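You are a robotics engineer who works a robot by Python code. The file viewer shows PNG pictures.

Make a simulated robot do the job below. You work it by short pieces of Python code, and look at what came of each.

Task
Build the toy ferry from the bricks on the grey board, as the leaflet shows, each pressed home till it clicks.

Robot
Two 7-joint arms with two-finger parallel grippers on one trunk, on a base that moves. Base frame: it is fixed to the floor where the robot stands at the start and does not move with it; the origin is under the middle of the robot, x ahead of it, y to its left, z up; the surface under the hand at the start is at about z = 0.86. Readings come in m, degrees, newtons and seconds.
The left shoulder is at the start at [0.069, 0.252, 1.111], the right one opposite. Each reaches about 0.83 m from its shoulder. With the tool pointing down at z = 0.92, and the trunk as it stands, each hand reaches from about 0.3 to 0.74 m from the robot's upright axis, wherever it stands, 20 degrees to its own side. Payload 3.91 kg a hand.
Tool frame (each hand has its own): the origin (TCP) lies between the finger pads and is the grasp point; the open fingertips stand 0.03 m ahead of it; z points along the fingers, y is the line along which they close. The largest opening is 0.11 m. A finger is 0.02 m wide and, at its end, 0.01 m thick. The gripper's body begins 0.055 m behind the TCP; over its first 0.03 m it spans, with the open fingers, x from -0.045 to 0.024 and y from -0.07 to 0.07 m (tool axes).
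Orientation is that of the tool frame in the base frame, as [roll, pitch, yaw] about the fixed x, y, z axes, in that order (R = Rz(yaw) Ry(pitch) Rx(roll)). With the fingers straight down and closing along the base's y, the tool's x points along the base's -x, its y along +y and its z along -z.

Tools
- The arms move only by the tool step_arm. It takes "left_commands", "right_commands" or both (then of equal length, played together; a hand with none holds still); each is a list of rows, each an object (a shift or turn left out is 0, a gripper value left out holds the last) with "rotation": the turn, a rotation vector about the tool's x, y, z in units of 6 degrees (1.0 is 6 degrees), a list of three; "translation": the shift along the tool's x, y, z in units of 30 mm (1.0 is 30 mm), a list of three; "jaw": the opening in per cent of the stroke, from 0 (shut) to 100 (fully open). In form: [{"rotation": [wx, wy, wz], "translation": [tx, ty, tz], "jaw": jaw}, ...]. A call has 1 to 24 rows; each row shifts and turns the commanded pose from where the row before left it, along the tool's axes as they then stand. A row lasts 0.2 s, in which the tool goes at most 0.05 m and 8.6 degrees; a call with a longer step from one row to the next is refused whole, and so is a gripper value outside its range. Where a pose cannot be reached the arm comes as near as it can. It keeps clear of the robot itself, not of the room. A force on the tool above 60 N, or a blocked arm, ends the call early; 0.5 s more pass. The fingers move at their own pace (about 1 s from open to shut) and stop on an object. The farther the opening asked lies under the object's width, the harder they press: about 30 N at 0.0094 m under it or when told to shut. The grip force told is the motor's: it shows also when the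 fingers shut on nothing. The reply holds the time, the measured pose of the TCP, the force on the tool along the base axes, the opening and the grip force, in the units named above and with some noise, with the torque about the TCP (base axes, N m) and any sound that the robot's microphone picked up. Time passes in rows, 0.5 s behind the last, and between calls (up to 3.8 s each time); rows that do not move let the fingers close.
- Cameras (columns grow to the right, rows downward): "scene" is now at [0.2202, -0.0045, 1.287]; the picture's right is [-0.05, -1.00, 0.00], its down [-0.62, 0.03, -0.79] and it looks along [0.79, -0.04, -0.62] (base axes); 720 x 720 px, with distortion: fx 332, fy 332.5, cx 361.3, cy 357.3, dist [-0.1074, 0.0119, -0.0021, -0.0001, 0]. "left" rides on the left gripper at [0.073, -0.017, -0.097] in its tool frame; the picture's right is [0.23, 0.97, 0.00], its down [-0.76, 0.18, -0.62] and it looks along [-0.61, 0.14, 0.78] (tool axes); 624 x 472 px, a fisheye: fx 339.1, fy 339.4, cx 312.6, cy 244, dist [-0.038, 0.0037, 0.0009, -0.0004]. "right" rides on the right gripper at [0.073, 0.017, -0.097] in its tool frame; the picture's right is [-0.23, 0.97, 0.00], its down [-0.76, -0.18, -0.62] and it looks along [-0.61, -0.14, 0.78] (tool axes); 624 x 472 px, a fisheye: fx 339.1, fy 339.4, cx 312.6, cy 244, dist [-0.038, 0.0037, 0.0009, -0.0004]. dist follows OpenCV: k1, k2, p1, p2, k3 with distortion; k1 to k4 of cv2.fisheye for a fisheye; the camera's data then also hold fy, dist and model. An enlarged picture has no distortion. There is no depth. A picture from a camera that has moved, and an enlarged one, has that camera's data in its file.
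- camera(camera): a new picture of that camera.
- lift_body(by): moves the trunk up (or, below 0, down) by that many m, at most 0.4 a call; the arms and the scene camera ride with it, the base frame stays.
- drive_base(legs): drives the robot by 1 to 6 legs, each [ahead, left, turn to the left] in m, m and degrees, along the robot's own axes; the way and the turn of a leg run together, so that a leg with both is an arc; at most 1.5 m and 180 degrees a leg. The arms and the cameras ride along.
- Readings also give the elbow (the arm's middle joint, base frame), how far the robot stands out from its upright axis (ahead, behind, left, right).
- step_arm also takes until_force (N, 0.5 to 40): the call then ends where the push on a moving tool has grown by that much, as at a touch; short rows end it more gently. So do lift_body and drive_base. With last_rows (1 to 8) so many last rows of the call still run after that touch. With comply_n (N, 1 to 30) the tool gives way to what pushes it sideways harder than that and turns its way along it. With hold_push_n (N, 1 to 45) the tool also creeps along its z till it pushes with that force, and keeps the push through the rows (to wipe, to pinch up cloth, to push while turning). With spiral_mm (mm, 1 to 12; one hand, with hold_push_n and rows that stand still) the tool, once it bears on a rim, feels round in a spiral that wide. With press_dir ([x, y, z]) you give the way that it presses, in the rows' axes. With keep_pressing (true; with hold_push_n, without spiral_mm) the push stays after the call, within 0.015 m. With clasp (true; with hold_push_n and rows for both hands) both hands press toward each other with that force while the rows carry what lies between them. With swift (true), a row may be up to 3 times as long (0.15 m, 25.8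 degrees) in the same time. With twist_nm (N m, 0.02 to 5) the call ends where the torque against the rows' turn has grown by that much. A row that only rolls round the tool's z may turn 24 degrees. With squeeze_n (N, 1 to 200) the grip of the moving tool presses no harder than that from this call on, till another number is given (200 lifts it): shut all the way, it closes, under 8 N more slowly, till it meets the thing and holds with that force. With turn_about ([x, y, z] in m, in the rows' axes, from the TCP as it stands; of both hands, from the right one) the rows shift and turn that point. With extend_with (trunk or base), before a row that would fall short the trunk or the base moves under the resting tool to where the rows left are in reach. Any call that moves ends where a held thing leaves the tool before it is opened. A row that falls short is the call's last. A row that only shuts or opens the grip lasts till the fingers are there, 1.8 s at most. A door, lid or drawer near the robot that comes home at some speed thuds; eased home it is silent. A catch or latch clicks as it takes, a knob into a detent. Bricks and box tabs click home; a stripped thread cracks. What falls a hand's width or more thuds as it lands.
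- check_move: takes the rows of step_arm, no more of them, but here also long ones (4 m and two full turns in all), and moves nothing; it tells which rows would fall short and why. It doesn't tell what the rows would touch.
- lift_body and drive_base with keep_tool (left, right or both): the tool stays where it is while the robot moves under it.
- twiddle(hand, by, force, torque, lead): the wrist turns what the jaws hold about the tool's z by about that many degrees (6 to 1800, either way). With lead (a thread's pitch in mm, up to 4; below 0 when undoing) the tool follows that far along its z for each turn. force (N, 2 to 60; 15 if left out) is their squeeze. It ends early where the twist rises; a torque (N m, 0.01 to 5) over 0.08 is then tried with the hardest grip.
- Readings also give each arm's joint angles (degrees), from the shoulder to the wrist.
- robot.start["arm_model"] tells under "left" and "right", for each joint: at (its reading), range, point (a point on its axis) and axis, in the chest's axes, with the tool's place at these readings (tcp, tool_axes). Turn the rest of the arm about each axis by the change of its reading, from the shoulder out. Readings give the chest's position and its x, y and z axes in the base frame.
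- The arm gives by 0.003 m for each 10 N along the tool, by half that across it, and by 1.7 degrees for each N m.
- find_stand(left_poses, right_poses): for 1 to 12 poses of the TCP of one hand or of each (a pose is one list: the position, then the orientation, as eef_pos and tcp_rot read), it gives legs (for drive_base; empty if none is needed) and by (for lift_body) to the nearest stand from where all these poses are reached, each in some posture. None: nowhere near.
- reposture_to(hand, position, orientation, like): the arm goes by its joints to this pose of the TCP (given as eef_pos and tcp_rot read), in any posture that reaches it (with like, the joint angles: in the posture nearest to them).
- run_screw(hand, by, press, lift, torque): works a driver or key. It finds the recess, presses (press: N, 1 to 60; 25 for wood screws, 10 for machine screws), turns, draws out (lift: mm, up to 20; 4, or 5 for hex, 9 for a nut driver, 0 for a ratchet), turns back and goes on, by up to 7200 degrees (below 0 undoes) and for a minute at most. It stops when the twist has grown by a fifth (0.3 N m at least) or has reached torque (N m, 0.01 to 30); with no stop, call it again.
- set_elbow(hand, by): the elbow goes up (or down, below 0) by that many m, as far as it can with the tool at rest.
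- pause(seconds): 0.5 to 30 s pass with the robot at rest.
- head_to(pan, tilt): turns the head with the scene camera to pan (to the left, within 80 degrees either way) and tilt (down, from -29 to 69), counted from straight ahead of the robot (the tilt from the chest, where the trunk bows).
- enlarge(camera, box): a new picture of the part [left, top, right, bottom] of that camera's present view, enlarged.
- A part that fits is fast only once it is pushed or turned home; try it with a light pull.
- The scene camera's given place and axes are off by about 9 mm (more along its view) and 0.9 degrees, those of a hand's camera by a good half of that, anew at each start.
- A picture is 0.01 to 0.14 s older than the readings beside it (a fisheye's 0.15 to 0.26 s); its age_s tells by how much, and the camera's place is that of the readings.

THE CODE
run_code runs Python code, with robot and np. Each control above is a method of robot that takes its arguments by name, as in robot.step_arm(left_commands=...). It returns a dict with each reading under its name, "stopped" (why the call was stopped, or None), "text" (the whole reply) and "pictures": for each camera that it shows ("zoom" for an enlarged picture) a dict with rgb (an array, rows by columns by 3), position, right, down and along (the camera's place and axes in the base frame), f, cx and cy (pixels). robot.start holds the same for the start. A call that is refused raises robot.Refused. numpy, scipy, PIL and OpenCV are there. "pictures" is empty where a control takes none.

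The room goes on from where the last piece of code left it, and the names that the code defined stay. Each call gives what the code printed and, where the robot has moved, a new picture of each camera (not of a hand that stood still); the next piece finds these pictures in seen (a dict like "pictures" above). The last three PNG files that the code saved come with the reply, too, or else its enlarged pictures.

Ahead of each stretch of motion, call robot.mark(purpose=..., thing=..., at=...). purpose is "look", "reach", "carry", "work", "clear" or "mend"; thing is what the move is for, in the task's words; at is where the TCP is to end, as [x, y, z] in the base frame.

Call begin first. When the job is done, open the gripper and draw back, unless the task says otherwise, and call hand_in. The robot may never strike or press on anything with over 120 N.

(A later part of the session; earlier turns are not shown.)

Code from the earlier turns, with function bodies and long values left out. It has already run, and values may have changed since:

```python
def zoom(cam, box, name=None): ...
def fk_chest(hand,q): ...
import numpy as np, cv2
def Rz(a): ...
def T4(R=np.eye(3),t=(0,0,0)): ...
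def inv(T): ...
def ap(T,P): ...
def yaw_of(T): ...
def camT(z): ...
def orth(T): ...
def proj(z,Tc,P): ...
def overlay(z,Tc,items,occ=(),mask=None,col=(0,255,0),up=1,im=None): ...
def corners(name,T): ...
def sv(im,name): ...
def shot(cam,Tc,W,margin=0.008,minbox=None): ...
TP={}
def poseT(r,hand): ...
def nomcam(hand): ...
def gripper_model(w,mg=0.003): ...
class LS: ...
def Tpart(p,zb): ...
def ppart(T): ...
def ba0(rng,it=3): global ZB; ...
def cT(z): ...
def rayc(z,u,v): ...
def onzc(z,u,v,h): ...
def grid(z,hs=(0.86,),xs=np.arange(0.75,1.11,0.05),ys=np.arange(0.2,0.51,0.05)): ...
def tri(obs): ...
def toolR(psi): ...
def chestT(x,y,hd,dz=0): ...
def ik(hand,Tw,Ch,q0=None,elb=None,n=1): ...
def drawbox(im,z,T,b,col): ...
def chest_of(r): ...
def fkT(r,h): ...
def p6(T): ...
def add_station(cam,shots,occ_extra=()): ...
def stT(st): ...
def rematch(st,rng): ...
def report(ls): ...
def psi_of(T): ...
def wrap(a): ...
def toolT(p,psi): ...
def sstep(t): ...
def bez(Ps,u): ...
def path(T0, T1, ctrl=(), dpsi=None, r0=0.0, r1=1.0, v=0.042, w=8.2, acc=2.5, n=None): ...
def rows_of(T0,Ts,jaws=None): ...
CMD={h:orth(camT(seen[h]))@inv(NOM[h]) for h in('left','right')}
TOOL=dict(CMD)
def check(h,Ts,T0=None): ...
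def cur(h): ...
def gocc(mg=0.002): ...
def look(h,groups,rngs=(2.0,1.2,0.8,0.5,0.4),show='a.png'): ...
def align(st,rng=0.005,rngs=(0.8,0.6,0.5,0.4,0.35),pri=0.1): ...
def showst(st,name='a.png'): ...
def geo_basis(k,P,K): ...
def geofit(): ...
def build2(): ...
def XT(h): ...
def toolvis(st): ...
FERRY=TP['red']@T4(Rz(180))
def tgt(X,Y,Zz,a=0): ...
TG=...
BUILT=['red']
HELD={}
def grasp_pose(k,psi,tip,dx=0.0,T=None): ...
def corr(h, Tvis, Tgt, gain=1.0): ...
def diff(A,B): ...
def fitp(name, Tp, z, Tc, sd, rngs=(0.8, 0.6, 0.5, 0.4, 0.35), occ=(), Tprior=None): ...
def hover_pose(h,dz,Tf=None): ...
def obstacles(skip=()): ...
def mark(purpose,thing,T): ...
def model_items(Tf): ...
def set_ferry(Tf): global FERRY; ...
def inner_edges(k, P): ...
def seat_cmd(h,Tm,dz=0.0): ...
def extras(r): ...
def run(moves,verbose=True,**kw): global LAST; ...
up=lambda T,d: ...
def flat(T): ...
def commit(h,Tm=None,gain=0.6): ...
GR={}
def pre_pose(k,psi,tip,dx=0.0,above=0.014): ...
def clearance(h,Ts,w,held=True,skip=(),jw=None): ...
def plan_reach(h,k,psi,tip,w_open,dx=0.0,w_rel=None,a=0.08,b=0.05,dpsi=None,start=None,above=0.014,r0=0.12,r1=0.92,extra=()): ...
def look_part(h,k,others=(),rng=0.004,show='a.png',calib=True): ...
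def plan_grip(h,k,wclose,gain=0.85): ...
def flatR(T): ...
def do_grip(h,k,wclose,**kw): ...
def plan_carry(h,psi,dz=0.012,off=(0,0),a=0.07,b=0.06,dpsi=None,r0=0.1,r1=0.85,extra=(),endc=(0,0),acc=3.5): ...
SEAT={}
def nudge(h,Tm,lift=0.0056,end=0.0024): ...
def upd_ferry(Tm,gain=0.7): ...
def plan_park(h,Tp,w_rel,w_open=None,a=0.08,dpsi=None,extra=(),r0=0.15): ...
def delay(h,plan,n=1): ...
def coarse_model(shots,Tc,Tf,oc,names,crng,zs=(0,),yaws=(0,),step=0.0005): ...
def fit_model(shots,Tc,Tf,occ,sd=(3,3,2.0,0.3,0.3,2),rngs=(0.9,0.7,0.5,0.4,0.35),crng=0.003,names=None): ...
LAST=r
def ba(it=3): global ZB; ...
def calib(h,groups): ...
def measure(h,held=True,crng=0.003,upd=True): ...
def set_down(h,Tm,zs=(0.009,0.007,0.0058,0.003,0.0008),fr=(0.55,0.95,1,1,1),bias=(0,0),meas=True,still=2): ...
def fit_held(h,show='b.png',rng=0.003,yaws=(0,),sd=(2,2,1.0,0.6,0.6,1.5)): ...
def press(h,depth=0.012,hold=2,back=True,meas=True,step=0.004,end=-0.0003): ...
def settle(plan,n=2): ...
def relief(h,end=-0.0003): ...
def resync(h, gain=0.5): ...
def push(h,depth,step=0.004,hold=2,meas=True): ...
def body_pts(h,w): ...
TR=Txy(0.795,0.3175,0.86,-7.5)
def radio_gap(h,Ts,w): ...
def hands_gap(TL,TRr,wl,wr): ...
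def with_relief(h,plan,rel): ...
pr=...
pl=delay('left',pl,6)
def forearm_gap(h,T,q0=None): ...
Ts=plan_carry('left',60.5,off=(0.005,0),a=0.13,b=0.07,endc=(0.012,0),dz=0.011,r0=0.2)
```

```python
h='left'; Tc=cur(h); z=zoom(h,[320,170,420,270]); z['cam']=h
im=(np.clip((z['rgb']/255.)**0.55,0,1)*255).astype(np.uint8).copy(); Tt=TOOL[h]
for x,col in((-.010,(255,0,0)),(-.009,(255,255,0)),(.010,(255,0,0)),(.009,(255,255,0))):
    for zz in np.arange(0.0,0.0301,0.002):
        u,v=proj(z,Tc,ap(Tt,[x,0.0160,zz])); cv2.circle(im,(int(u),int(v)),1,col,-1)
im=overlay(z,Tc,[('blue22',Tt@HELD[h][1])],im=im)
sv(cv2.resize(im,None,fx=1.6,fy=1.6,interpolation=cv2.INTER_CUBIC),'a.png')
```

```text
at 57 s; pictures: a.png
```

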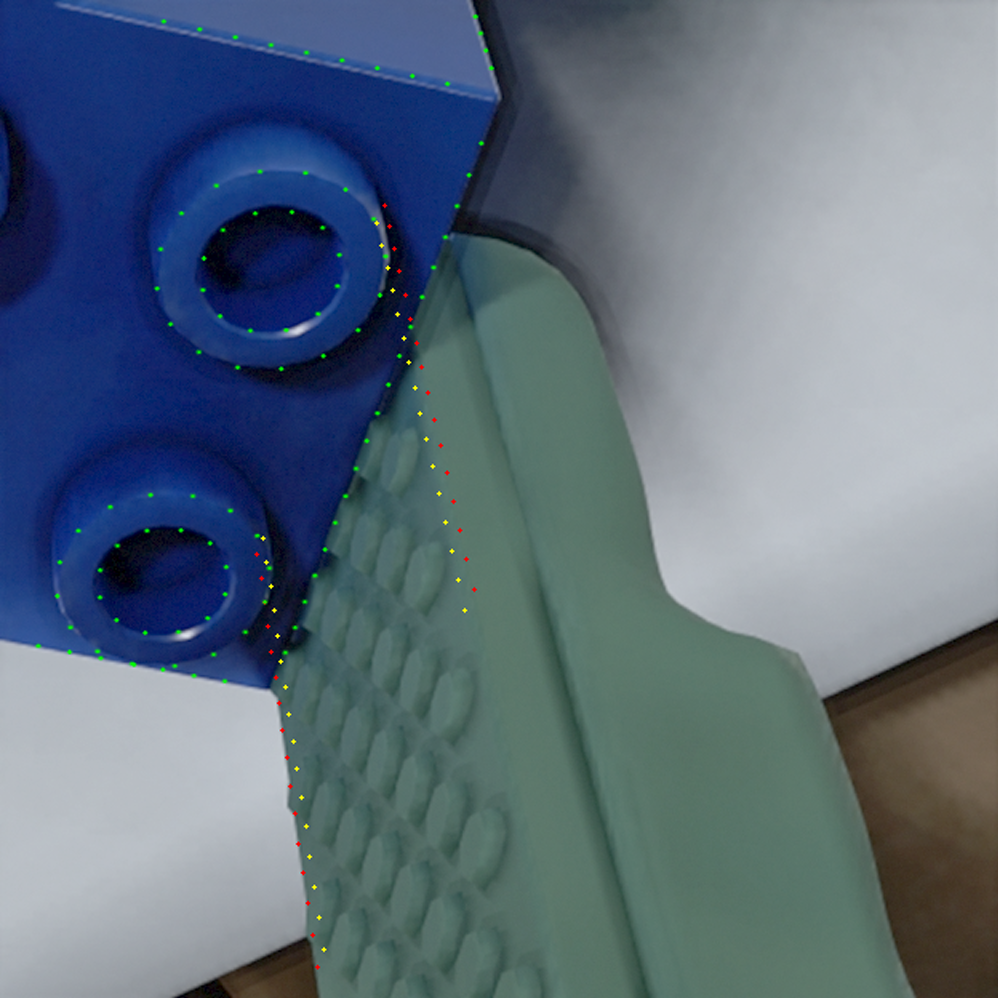

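```python
Ts=plan_carry('left',60.5,off=(0.005,0),a=0.14,b=0.07,endc=(0.010,0),dz=0.011,r0=0.2)
mark('carry','blue 2x2 brick (step 4)',hover_pose('left',0))
r=run({'left':settle((Ts,None),3)})
Tm=measure('left')
```

```text
rows 14 clear 23:winL 22:winL 17:winL 18:winL 39:winL 49:winL 52:winL 61:blueC 54:blueC 44:blueB 29:blueD 10:blueD 4:blueD 5:blueD
every row is in reach
left t 60.1 rows 17 pos [0.6802, -0.0566, 0.9235] meas-cmd [ 0.72  1.08 -0.02  0.05  0.09 -0.27] F [0.8, 0.6, -0.7] M [-0.03, 0.05, 0.0] w 0.0305 gf 29.5 q [124.5, 6.4, -97.7, 80.4, -83.1, 84.1, -38.2] elb [0.6029, 0.2415, 1.1401]
held blue22 pos [5.450e+00 2.000e-02 3.872e+01] tilt [0.09 0.22] yaw 0.23 rms 0.083 208 over board 18.2
model coarse [-0.5 -0.5  0.   0. ] fit d [-0.18 -0.28  0.65  0.01  0.15 -0.14] rms 0.121 N 230 
model coarse [0. 0. 0. 0.] fit d [ 0.02 -0.04  0.15  0.03  0.03 -0.  ] rms 0.096 N 226 
>> held vs seat (ferry axes): mm [ 3.74  1.2  11.2 ] tilt [-0.28 -0.12] yaw 0.1 | tool-cmd [ 1.21  0.85  1.05 -0.15  0.13 -0.13]
at 60 s; pictures: scene, left, a.png
```

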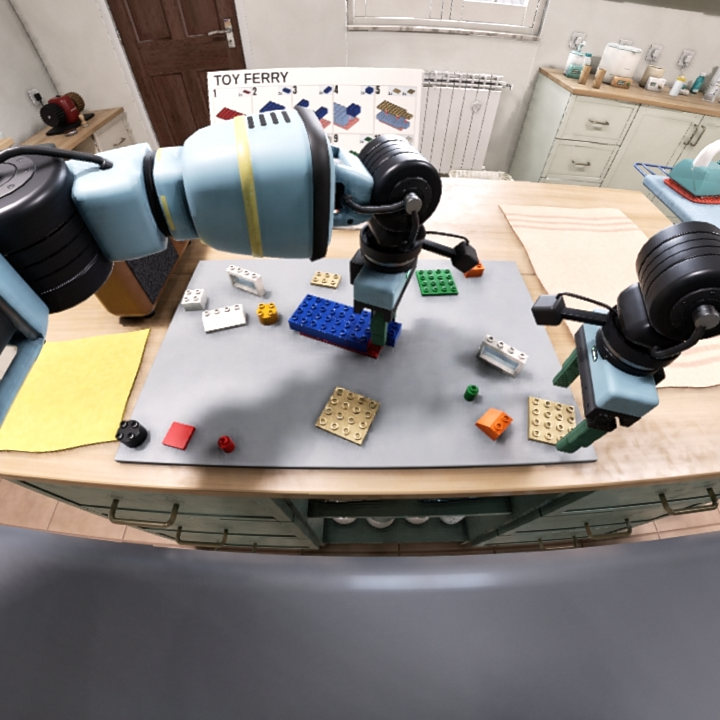

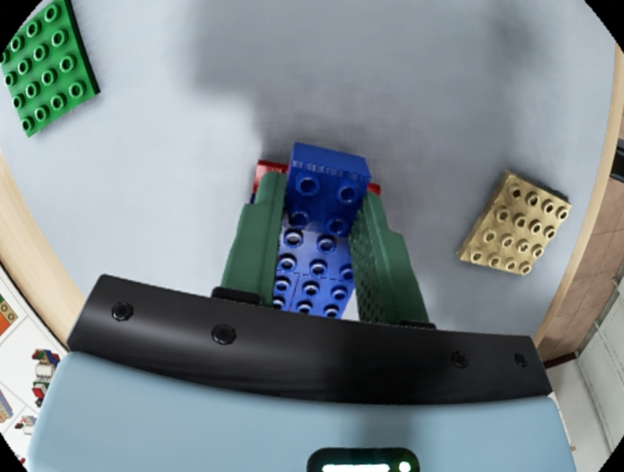

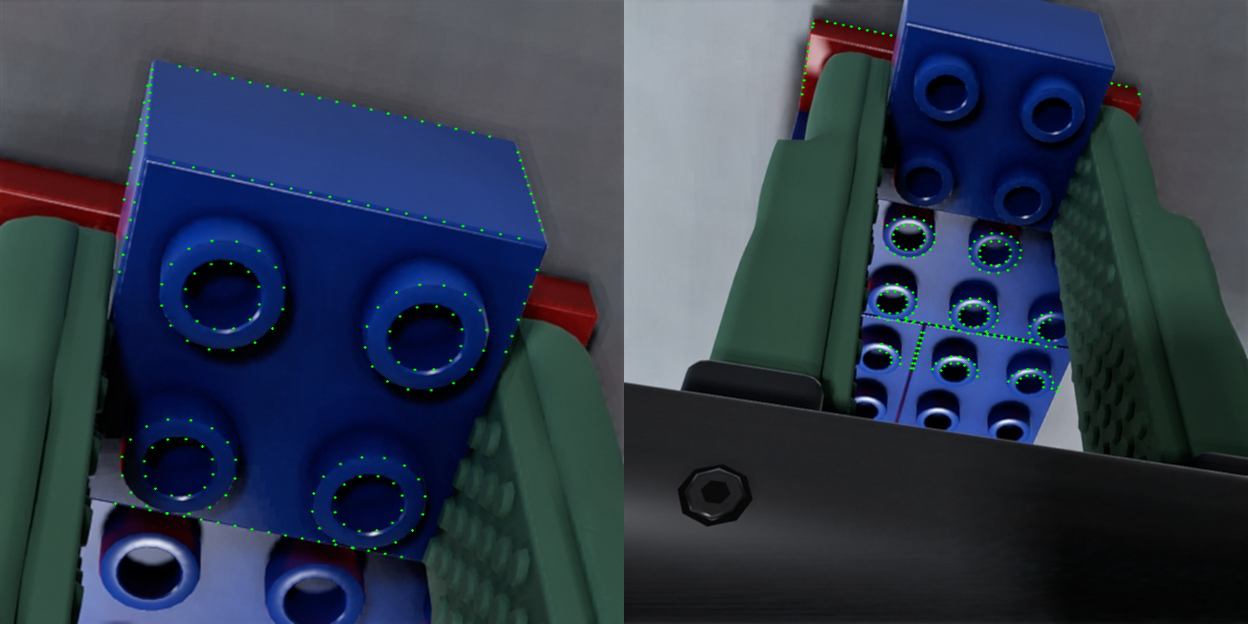

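```python
Tm=set_down('left',Tm,zs=(0.009,0.007,0.0058,0.0035,0.0016))
```

```text
left t 61.6 rows 7 pos [0.681, -0.0522, 0.9167] meas-cmd [ 0.7   1.82  2.74  0.27 -0.18 -0.16] F [-0.2, 1.1, 8.3] M [0.09, -0.04, -0.01] w 0.0305 gf 29.9 q [124.0, 6.6, -98.2, 80.7, -83.9, 83.8, -38.1] elb [0.6049, 0.2433, 1.1377]
held blue22 pos [ 5.43  0.05 38.69] tilt [0.13 0.19] yaw 0.17 rms 0.083 206 over board 9.7
model coarse [-1.5  0.   0.   0. ] fit d [-1.94 -0.21 -0.43 -0.08  0.25  0.12] rms 0.11 N 191 
model coarse [0. 0. 0. 0.] fit d [-0.05  0.02  0.13  0.05  0.09 -0.11] rms 0.09 N 185 
>> held vs seat (ferry axes): mm [ 0.74 -0.45  3.97] tilt [ 0.25 -0.18] yaw 0.12 | tool-cmd [ 1.21  1.86  2.14  0.12 -0.16 -0.  ]
at 62 s; pictures: scene, left, a.png
```

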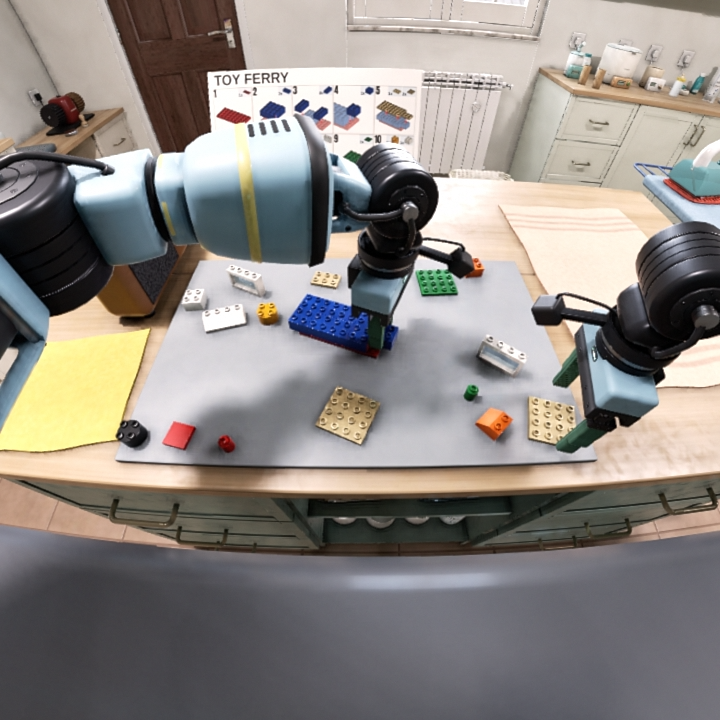

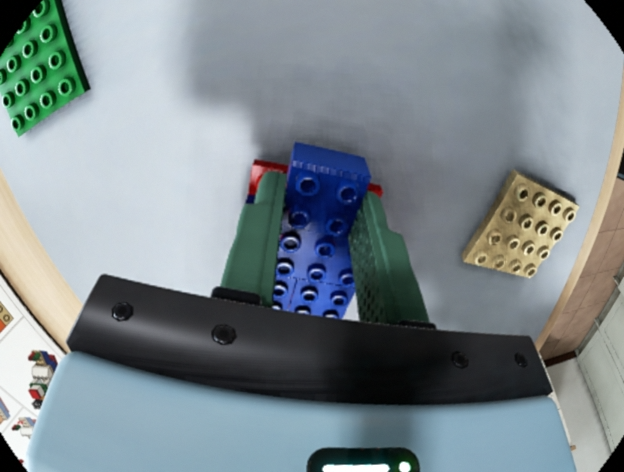

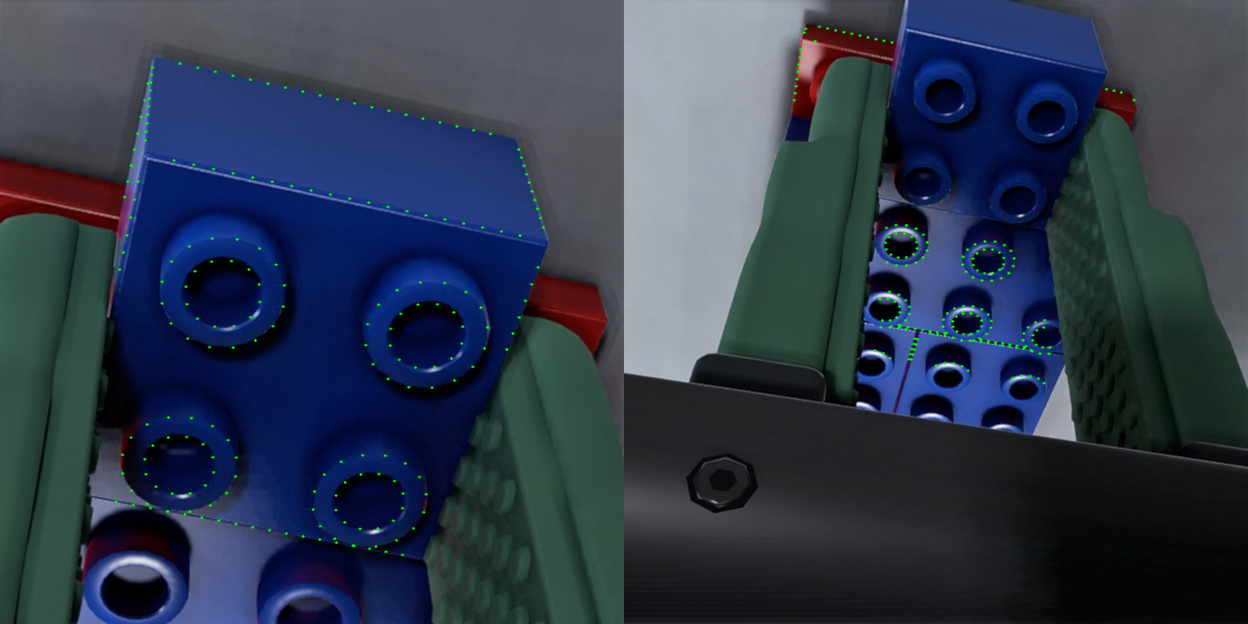

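```python
def scene_model(refs=None,show='a.png',crng=0.004,upd=False):
    Tc=cur('scene'); occ=[(gripper_model(LAST[q+'_grip_width'],0.004),TOOL[q]) for q in('left','right')]+[(HELD[q][0],TOOL[q]@HELD[q][1]) for q in HELD]
    if refs:
        shots=[(shot('scene',Tc,np.vstack([corners(q,TP[q]) for q in g]),margin=0.004),g) for g in refs]
        st=dict(cam='scene',C0=orth(camT(shots[0][0])),shots=shots,occ=occ,d=np.zeros(6),obs=[]); align(st,rng=0.003,pri=0.4); Tc=stT(st)
    W=np.vstack([corners(k,FERRY@TG[k]) for k in BUILT]); z=shot('scene',Tc,W,margin=0.004)
    T,oc,ms=fit_model([z],Tc,FERRY,occ,crng=crng,sd=(3,3,0.5,0.3,0.3,2))
    if show: sv(overlay(z,Tc,model_items(T),oc),show); sv(z['rgb'],'b.png')
    if upd: upd_ferry(T,0.8)
    return T
print(FERRY[:2,3],yaw_of(FERRY))
T=scene_model([['tanA'],['yellow','slopeW'],['tan23']]); print(T[:3,3],yaw_of(T))
z=zoom('scene',[345,300,420,375],'c.png')
```

```text
[ 0.71093382 -0.00115232] -119.52932716111535
coarse [ 0.2 -0.1  0.1 -0.2 -0.1 -0. ] [('tanA', 0.0), ('yellow', 0.1), ('slopeW', 0.1), ('tan23', 0.1)]
free station offset [ 0.1   0.07  0.4   0.15 -0.09  0.17] [('tanA', 0.06), ('yellow', 0.11), ('slopeW', 0.09), ('tan23', 0.06)]
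model coarse [ 0.   1.  -1.5  0. ] fit d [ 0.97 -0.33 -0.04  0.02  0.04  0.02] rms 0.078 N 476 
[ 0.71017232 -0.00183188  0.86763935] -119.50738392289423
at 62 s; pictures: a.png, b.png, c.png
```

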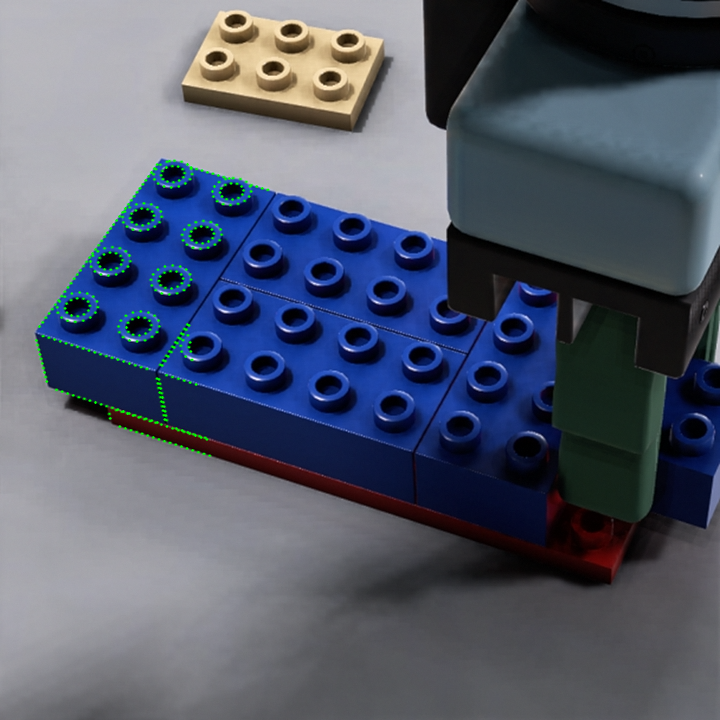

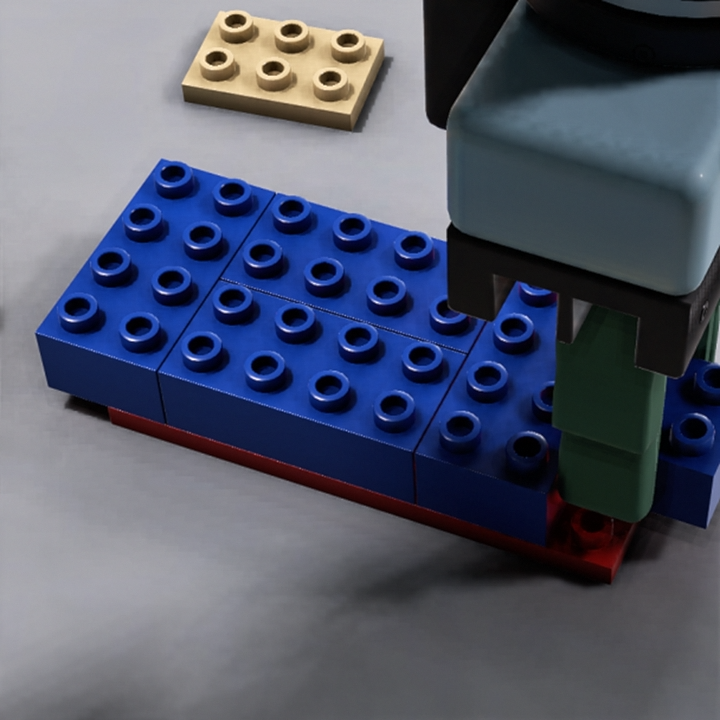

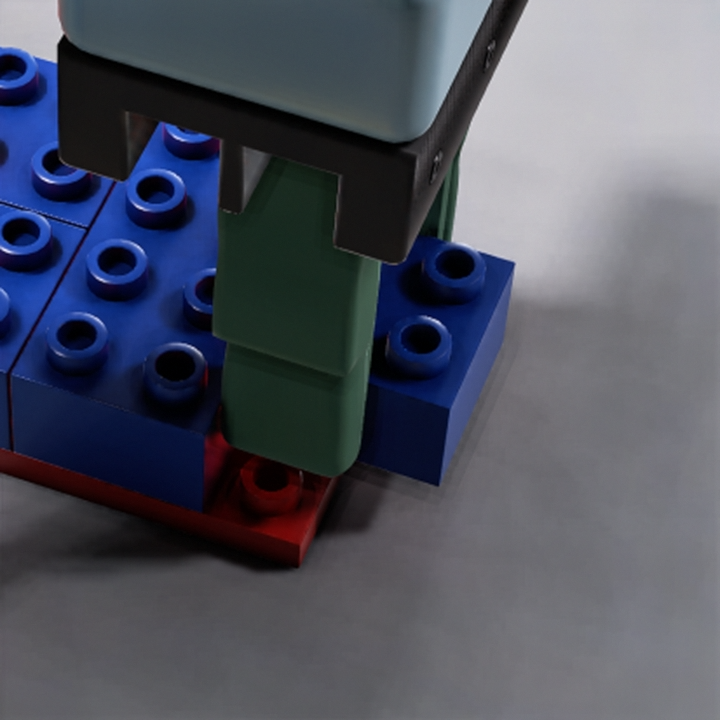

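```python
upd_ferry(T,0.9)
def nudge(h,Tm,lift=0.0060,end=0.0016,extra=(0,0)):
    k,H=HELD[h]; cur(h); want=hover_pose(h,0,Tm); d=want[:3,3]-TOOL[h][:3,3]+FERRY[:3,:2]@np.array(extra); dpsi=wrap(psi_of(want)-psi_of(TOOL[h]))
    S0=SEAT[h]; S=S0.copy(); S[:2,3]+=d[:2]; S[:3,:3]=Rz(dpsi)@S[:3,:3]; SEAT[h]=S
    Sm=S.copy(); Sm[:3,3]=(S[:3,3]+S0[:3,3])/2
    r=run({h:([up(Sm,lift),up(S,lift),up(S,(lift+end)/2+0.0005),up(S,end),up(S,end),up(S,end)],None)}); return measure(h)
Tm=nudge('left',Tm,extra=(-0.0001,0))
```

```text
left t 62.9 rows 6 pos [0.6823, -0.0526, 0.917] meas-cmd [ 0.99  0.8   3.04  0.18 -0.13 -0.04] F [-0.7, 0.5, 9.5] M [0.06, 0.0, 0.0] w 0.0305 gf 30.1 q [123.9, 6.8, -98.2, 80.6, -83.9, 83.8, -38.3] elb [0.6057, 0.2436, 1.1379]
held blue22 pos [ 5.42  0.05 38.67] tilt [0.16 0.19] yaw 0.19 rms 0.091 206 over board 11.2
model coarse [0.  0.5 1.5 0. ] fit d [-0.61  0.42  0.76 -0.02  0.07  0.04] rms 0.113 N 191 
model coarse [0. 0. 0. 0.] fit d [ 0.03  0.    0.14  0.05  0.02 -0.06] rms 0.1 N 188 
>> held vs seat (ferry axes): mm [ 0.68 -0.02  3.95] tilt [ 0.25 -0.16] yaw 0.03 | tool-cmd [ 0.32  0.26  3.56 -0.15 -0.05  0.04]
at 63 s; pictures: scene, a.png
```

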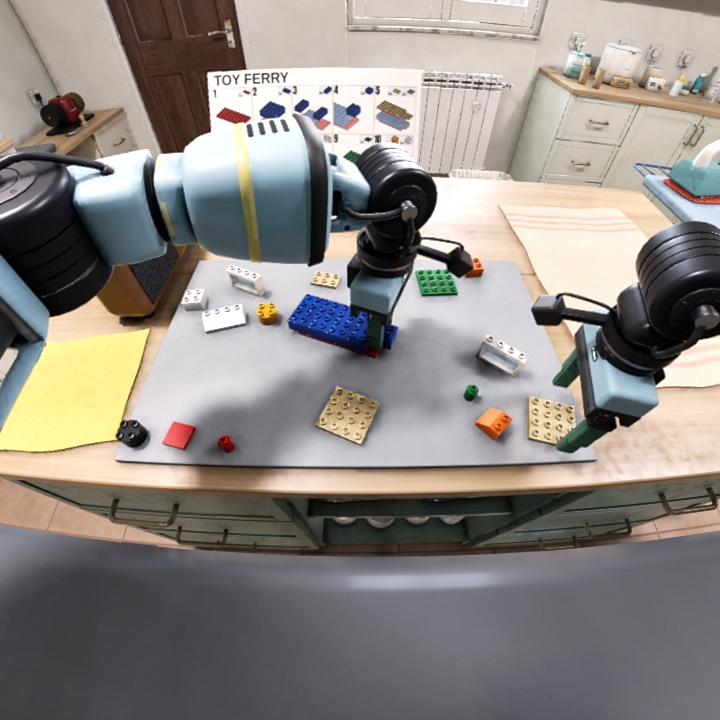

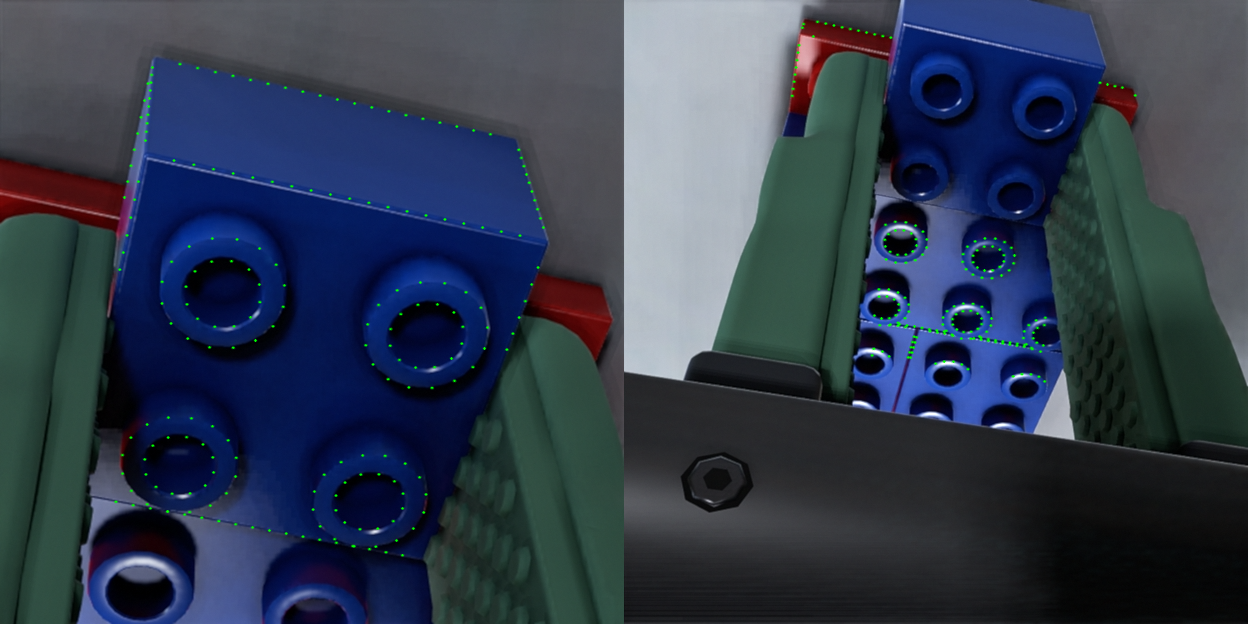

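```python
T2=scene_model([['tanA'],['yellow','slopeW'],['tan23']],show=None); print('hull moved (ferry axes, mm)',((inv(T)@T2)[:3,3]*1000).round(2))
h='left'; Tc=cur(h); z=zoom(h,[255,185,380,260]); z['cam']=h
sv(cv2.resize((np.clip((z['rgb']/255.)**0.6,0,1)*255).astype(np.uint8),None,fx=1.6,fy=1.6,interpolation=cv2.INTER_CUBIC),'a.png')
```

```text
coarse [-0.1 -0.2  0.4 -0.2  0.2  0.2] [('tanA', 0.0), ('yellow', 0.1), ('slopeW', 0.1), ('tan23', 0.0)]
free station offset [ 0.07  0.08  0.4   0.14 -0.15  0.06] [('tanA', 0.06), ('yellow', 0.11), ('slopeW', 0.1), ('tan23', 0.06)]
model coarse [-0.5  0.   0.   0. ] fit d [-0.34 -0.03  0.05  0.03  0.    0.13] rms 0.07 N 491 
hull moved (ferry axes, mm) [-0.79  0.25  0.09]
at 63 s; pictures: a.png
```

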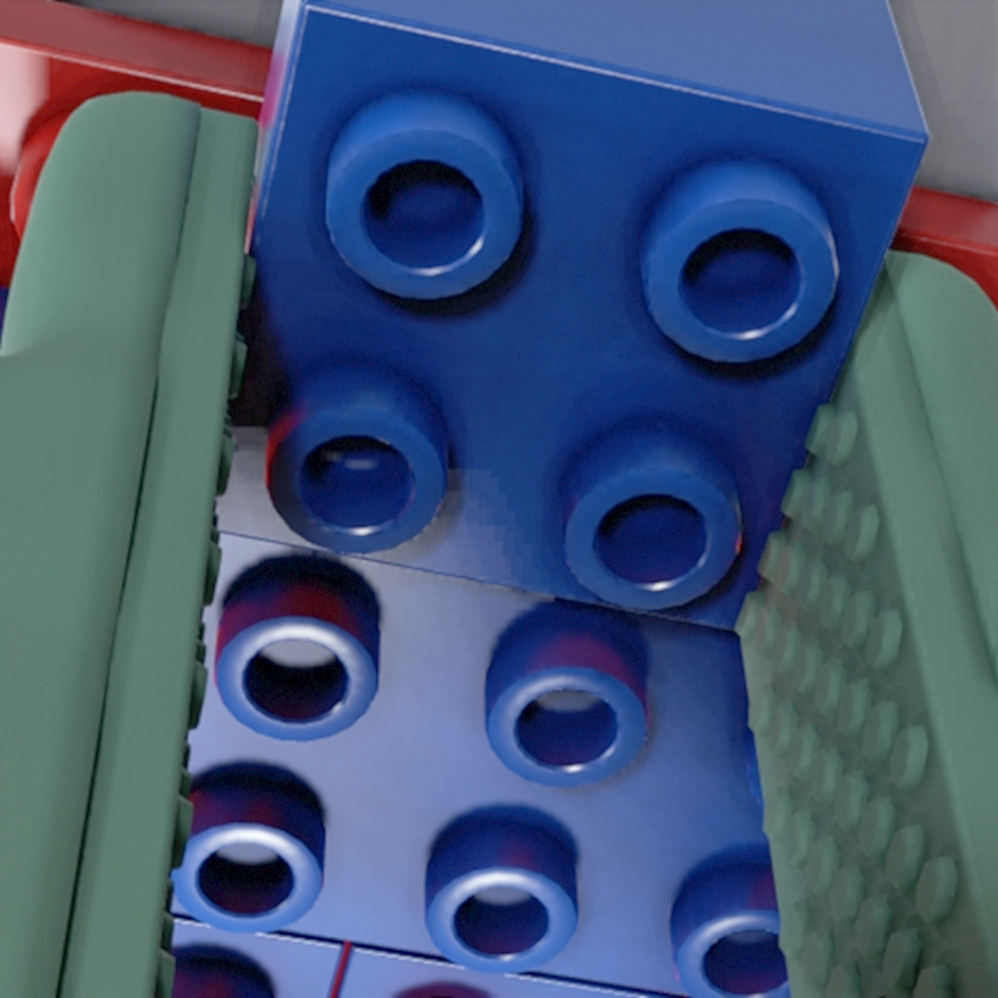

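```python
upd_ferry(T2,1.0)
h='left'; S=SEAT[h]; ex=FERRY[:3,0]
at=lambda dx,dz: T4(S[:3,:3],S[:3,3]+ex*dx+[0,0,dz])
mark('mend','blue 2x2 brick (step 4)',at(0.025,-0.0064))
Ts=[at(0.0005,0.007),at(0.008,0.009),at(0.018,0.007),at(0.022,0.0),at(0.022,-0.0058),at(0.022,-0.0058),at(0.022,-0.0058),at(0.0252,-0.0058),at(0.0252,-0.0058),at(0.0252,-0.0058)]
jw=[None]*6+[0.039,None,None,0.018]
r=run({h:(Ts,jw)})
k,H=HELD[h]; HELD[h]=(k,T4(t=(-0.0032,0,0))@H); fit_held(h)
```

```text
left t 65.9 rows 10 pos [0.6699, -0.0729, 0.9051] meas-cmd [ 0.96  2.46 -1.46  0.05  0.06 -0.14] F [-0.2, 0.5, -0.2] M [-0.02, -0.01, -0.02] w 0.0309 gf 29.3 q [122.7, 3.3, -98.5, 79.1, -84.7, 83.0, -36.3] elb [0.6026, 0.2242, 1.1305]
held blue22 pos [ 1.96  0.06 37.07] tilt [-0.11  0.03] yaw 0.21 rms 0.103 195 over board -0.3
at 66 s; pictures: scene, left, b.png
```

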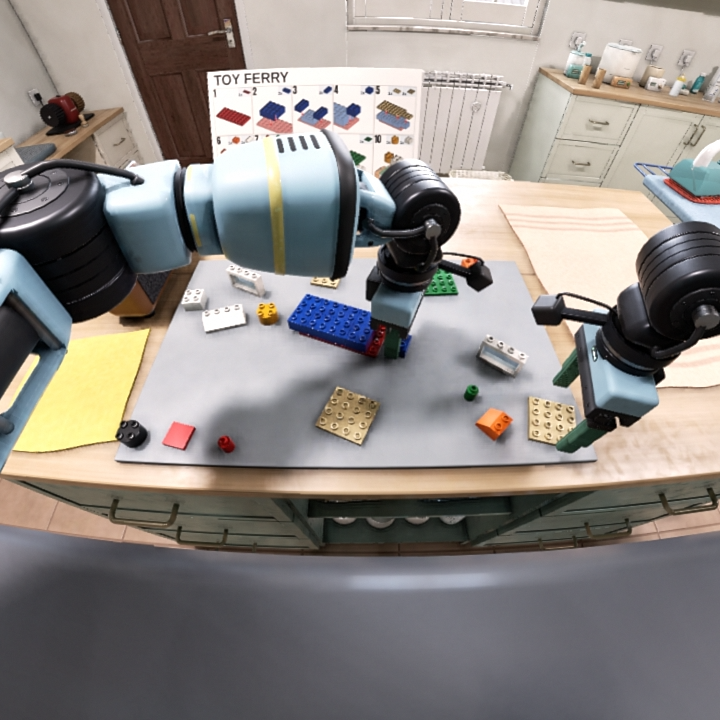

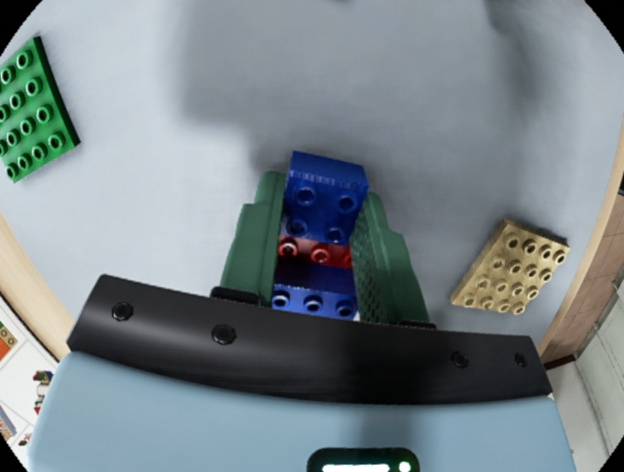

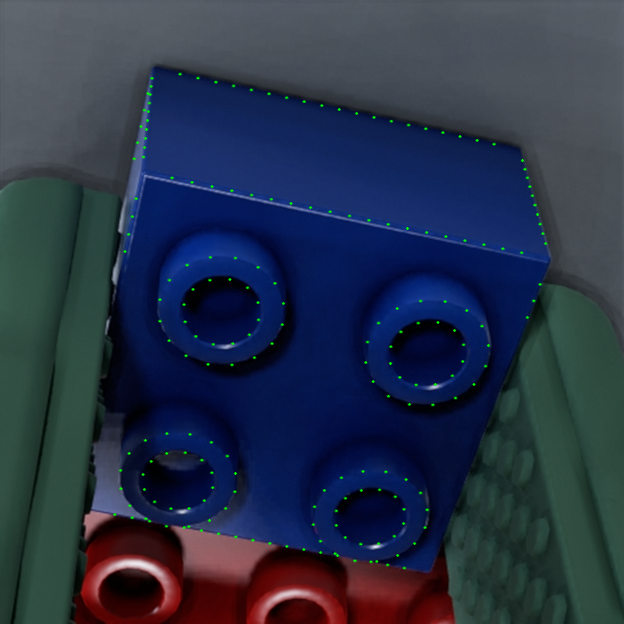

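```python
h='left'; resync(h,0.6)
Th=hover_pose(h,0.010); Th=toolT(Th[:3,3]+ex*0.003,psi_of(Th))
Ts=path(CMD[h],Th,ctrl=[CMD[h][:3,3]+[0,0,0.016],CMD[h][:3,3]+[0,0,0.020]],v=0.012)
print(clearance(h,Ts,0.031))
mark('carry','blue 2x2 brick (step 4)',hover_pose('left',0))
r=run({h:settle((Ts,None),2)})
Tm=measure(h)
Tm=set_down('left',Tm,zs=(0.008,0.0062,0.0035,0.002),fr=(0.8,1,1,1),bias=(-0.0001,0))
```

```text
5:red 5:red 4:red 6:red 4:blueD 3:blueD
left t 67.6 rows 8 pos [0.6779, -0.0574, 0.9205] meas-cmd [-0.98  0.63 -0.66  0.36  0.03 -0.21] F [0.4, 0.1, -0.1] M [0.01, -0.01, 0.01] w 0.0309 gf 29.7 q [124.0, 5.9, -97.5, 80.4, -83.8, 84.4, -37.6] elb [0.6068, 0.2383, 1.1388]
held blue22 pos [ 2.07  0.04 36.96] tilt [-0.19  0.13] yaw 0.32 rms 0.104 198 over board 15.9
model coarse [0.5 0.5 1.5 0. ] fit d [-0.53  0.19  0.37 -0.    0.16 -0.  ] rms 0.117 N 157 
model coarse [0. 0. 0. 0.] fit d [ 0.18  0.01  0.47  0.04  0.16 -0.01] rms 0.106 N 156 
>> held vs seat (ferry axes): mm [ 4.66 -0.22  9.06] tilt [-0.24 -0.04] yaw -0.17 | tool-cmd [-0.73 -1.2  -0.6   0.26 -0.09 -0.07]
left t 68.9 rows 6 pos [0.6809, -0.0532, 0.9139] meas-cmd [-0.48  0.9  -0.23  0.25 -0.07 -0.08] F [-1.0, 0.2, 1.8] M [0.0, 0.0, -0.01] w 0.0309 gf 30.5 q [123.5, 6.5, -97.9, 80.7, -84.4, 83.9, -37.5] elb [0.6084, 0.244, 1.1348]
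held blue22 pos [ 2.07  0.04 36.97] tilt [-0.22  0.14] yaw 0.29 rms 0.097 198 over board 10.3
model coarse [-2.5 -1.5  0.   0. ] fit d [-1.73 -1.48  0.76 -0.15  0.17 -0.03] rms 0.121 N 151 
model coarse [0. 0. 0. 0.] fit d [ 0.08  0.05  0.32  0.06  0.15 -0.04] rms 0.108 N 143 
>> held vs seat (ferry axes): mm [-0.03  0.09  3.18] tilt [-0.27 -0.15] yaw 0.3 | tool-cmd [-1.24  0.92  0.83  0.04  0.02  0.15]
at 69 s; pictures: scene, left, a.png
```

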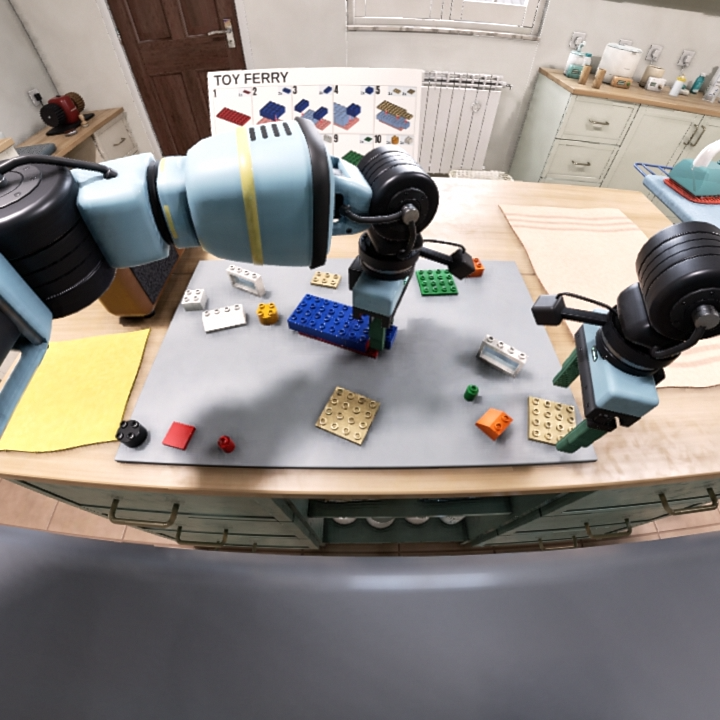

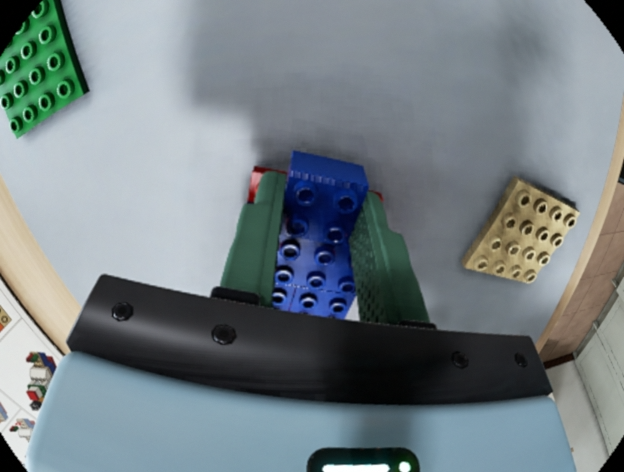

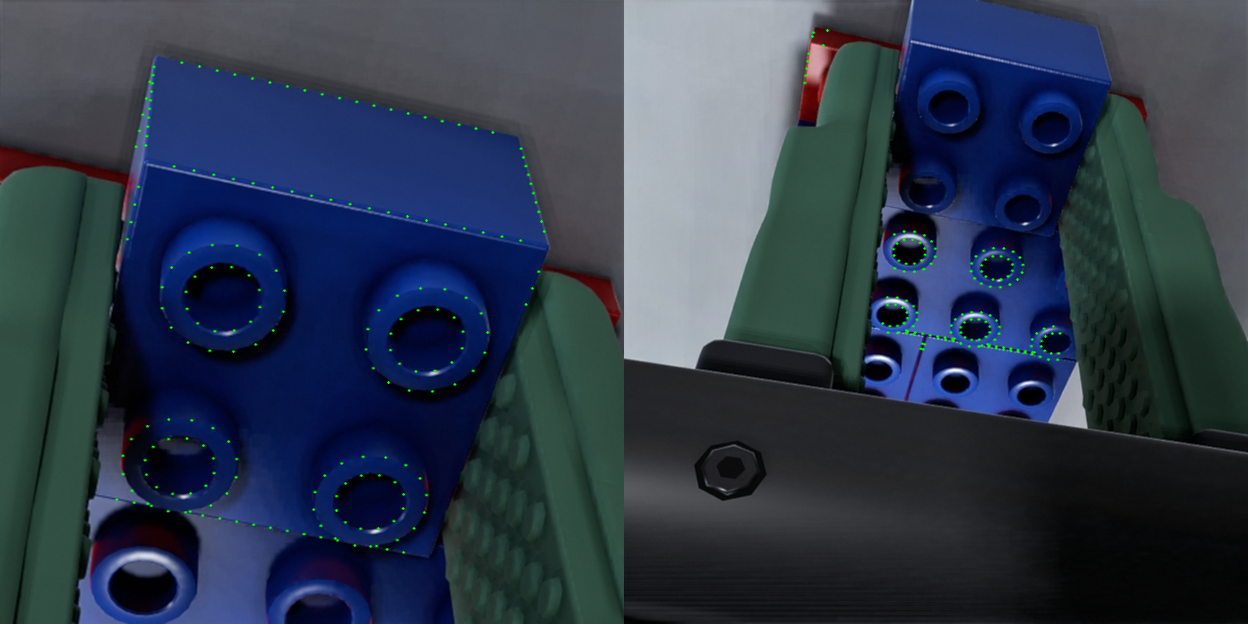

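```python
mark('work','blue 2x2 brick (step 4)',SEAT['left'])
Tm=push('left',0.0042,step=0.003)
```

```text
** stopped: None ['heard: click']
left t 70.0 rows 5 pos [0.6814, -0.0523, 0.9107] meas-cmd [0.02 1.8  2.77 0.08 0.03 0.02] F [-0.7, -0.8, 8.2] M [0.03, 0.07, -0.03] w 0.0309 gf 29.6 q [123.1, 6.6, -98.0, 80.5, -84.6, 83.6, -37.7] elb [0.6072, 0.2426, 1.1359]
mean force [-1.11, -0.54, 7.8]
held blue22 pos [2.170e+00 3.000e-02 3.684e+01] tilt [-0.26  0.16] yaw 0.28 rms 0.078 198 over board 7.4
model coarse [0.  1.5 1.5 0. ] fit d [-0.76  1.13  0.77 -0.05  0.12  0.17] rms 0.102 N 152 
model coarse [0. 0. 0. 0.] fit d [ 0.03 -0.05  0.22 -0.02  0.1  -0.03] rms 0.075 N 152 
>> held vs seat (ferry axes): mm [0.4  0.12 0.25] tilt [-0.35 -0.1 ] yaw 0.12 | tool-cmd [ 0.33 -0.14  3.98 -0.05  0.12  0.11]
at 70 s; pictures: scene, left, a.png
```

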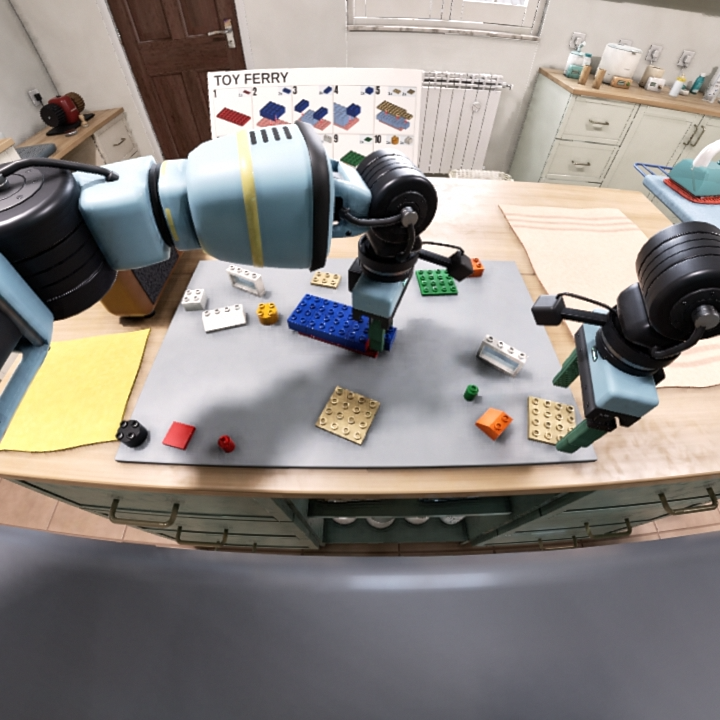

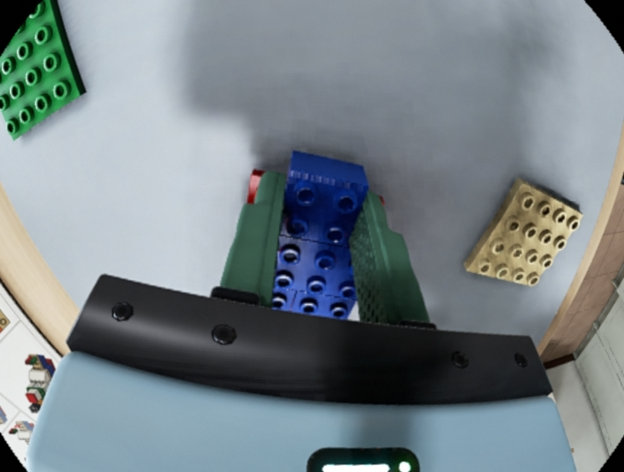

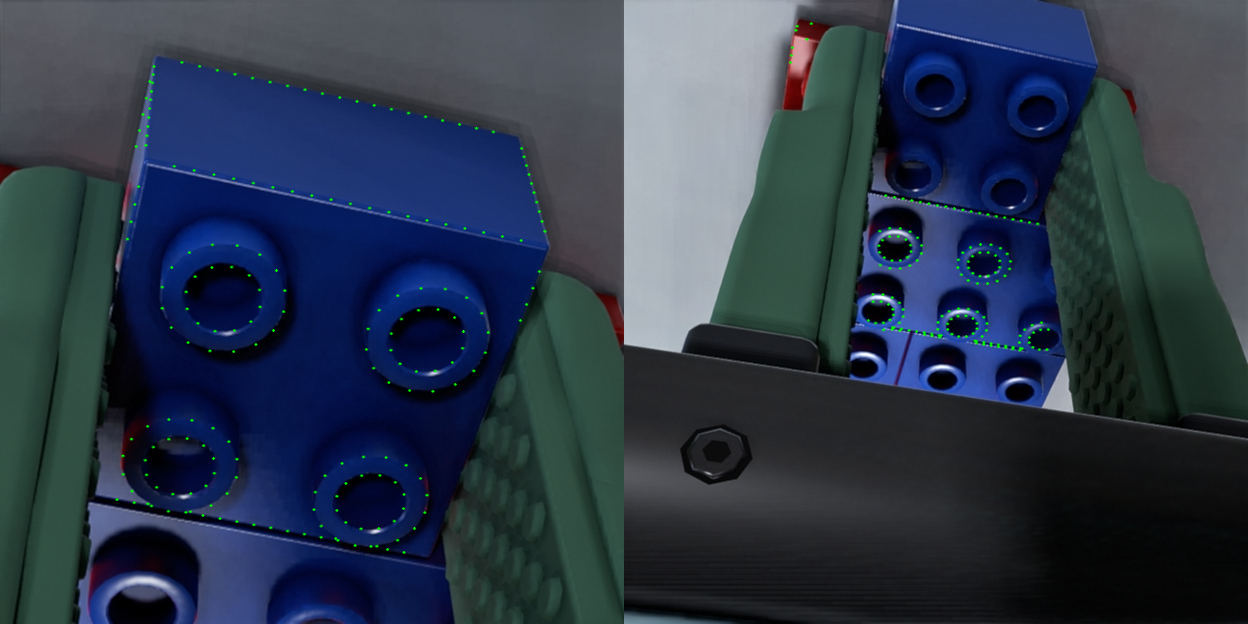

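```python
commit('left')
rel=relief('left')
pl=with_relief('left',plan_reach('left','tanA',yaw_of(TP['tanA']),0.001,0.082,w_rel=0.041,start=rel[-1],a=0.06,b=0.04,above=0.016),rel)
print(hands_gap(pl[0],[CMD['right']],0.08,0.084))
mark('reach','tan 4x4 plate (step 5)',grasp_pose('tanA',*GR['tanA']))
r=run({'left':settle(pl,2)})
look_part('left','tanA'); resync('left',0.5)
T=scene_model([['yellow','slopeW'],['tan23'],['green']],show='b.png',upd=True)
```

```text
rows 9 clear 0:red 3:red 3:blueD 3:blue22 17:blue22 29:blue22 27:blueD 24:tanA 18:tanA
every row is in reach
[46, 46, 45, 46, 44, 45, 48, 52, 53]
left t 72.5 rows 11 pos [0.5649, 0.0089, 0.9236] meas-cmd [-0.56  0.32 -0.78  0.05  0.09 -0.2 ] F [0.3, 0.0, -0.2] M [0.02, 0.03, -0.01] w 0.0814 gf 0.1 q [126.6, 18.4, -97.6, 114.2, -85.2, 82.3, -18.8] elb [0.6072, 0.3146, 1.1523]
part tanA seen-map [1.45 0.7  1.43 0.04 0.06 0.01] rms 0.066 634 | tool-cmd [ 0.57 -0.03  0.73 -0.09  0.17 -0.01]
coarse [ 1.  -1.4 -0.1  0.2  0.2  0. ] [('tanA', 0.0)]
free station offset [ 1.76 -1.74  0.51  0.28 -3.4  -1.84] [('tanA', 0.07)]
coarse [ 0.1 -0.3  0.3 -0.6 -0.   1.4] [('yellow', 0.1), ('slopeW', 0.8), ('tan23', 0.8), ('green', 0.1)]
free station offset [ 0.17  0.14  0.47  0.38 -0.23 -0.22] [('yellow', 0.11), ('slopeW', 0.13), ('tan23', 0.28), ('green', 0.07)]
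model coarse [1. 0. 0. 0.] fit d [ 0.83  0.16 -0.03 -0.1   0.07  0.18] rms 0.1 N 233
at 73 s; pictures: scene, left, a.png, b.png
```

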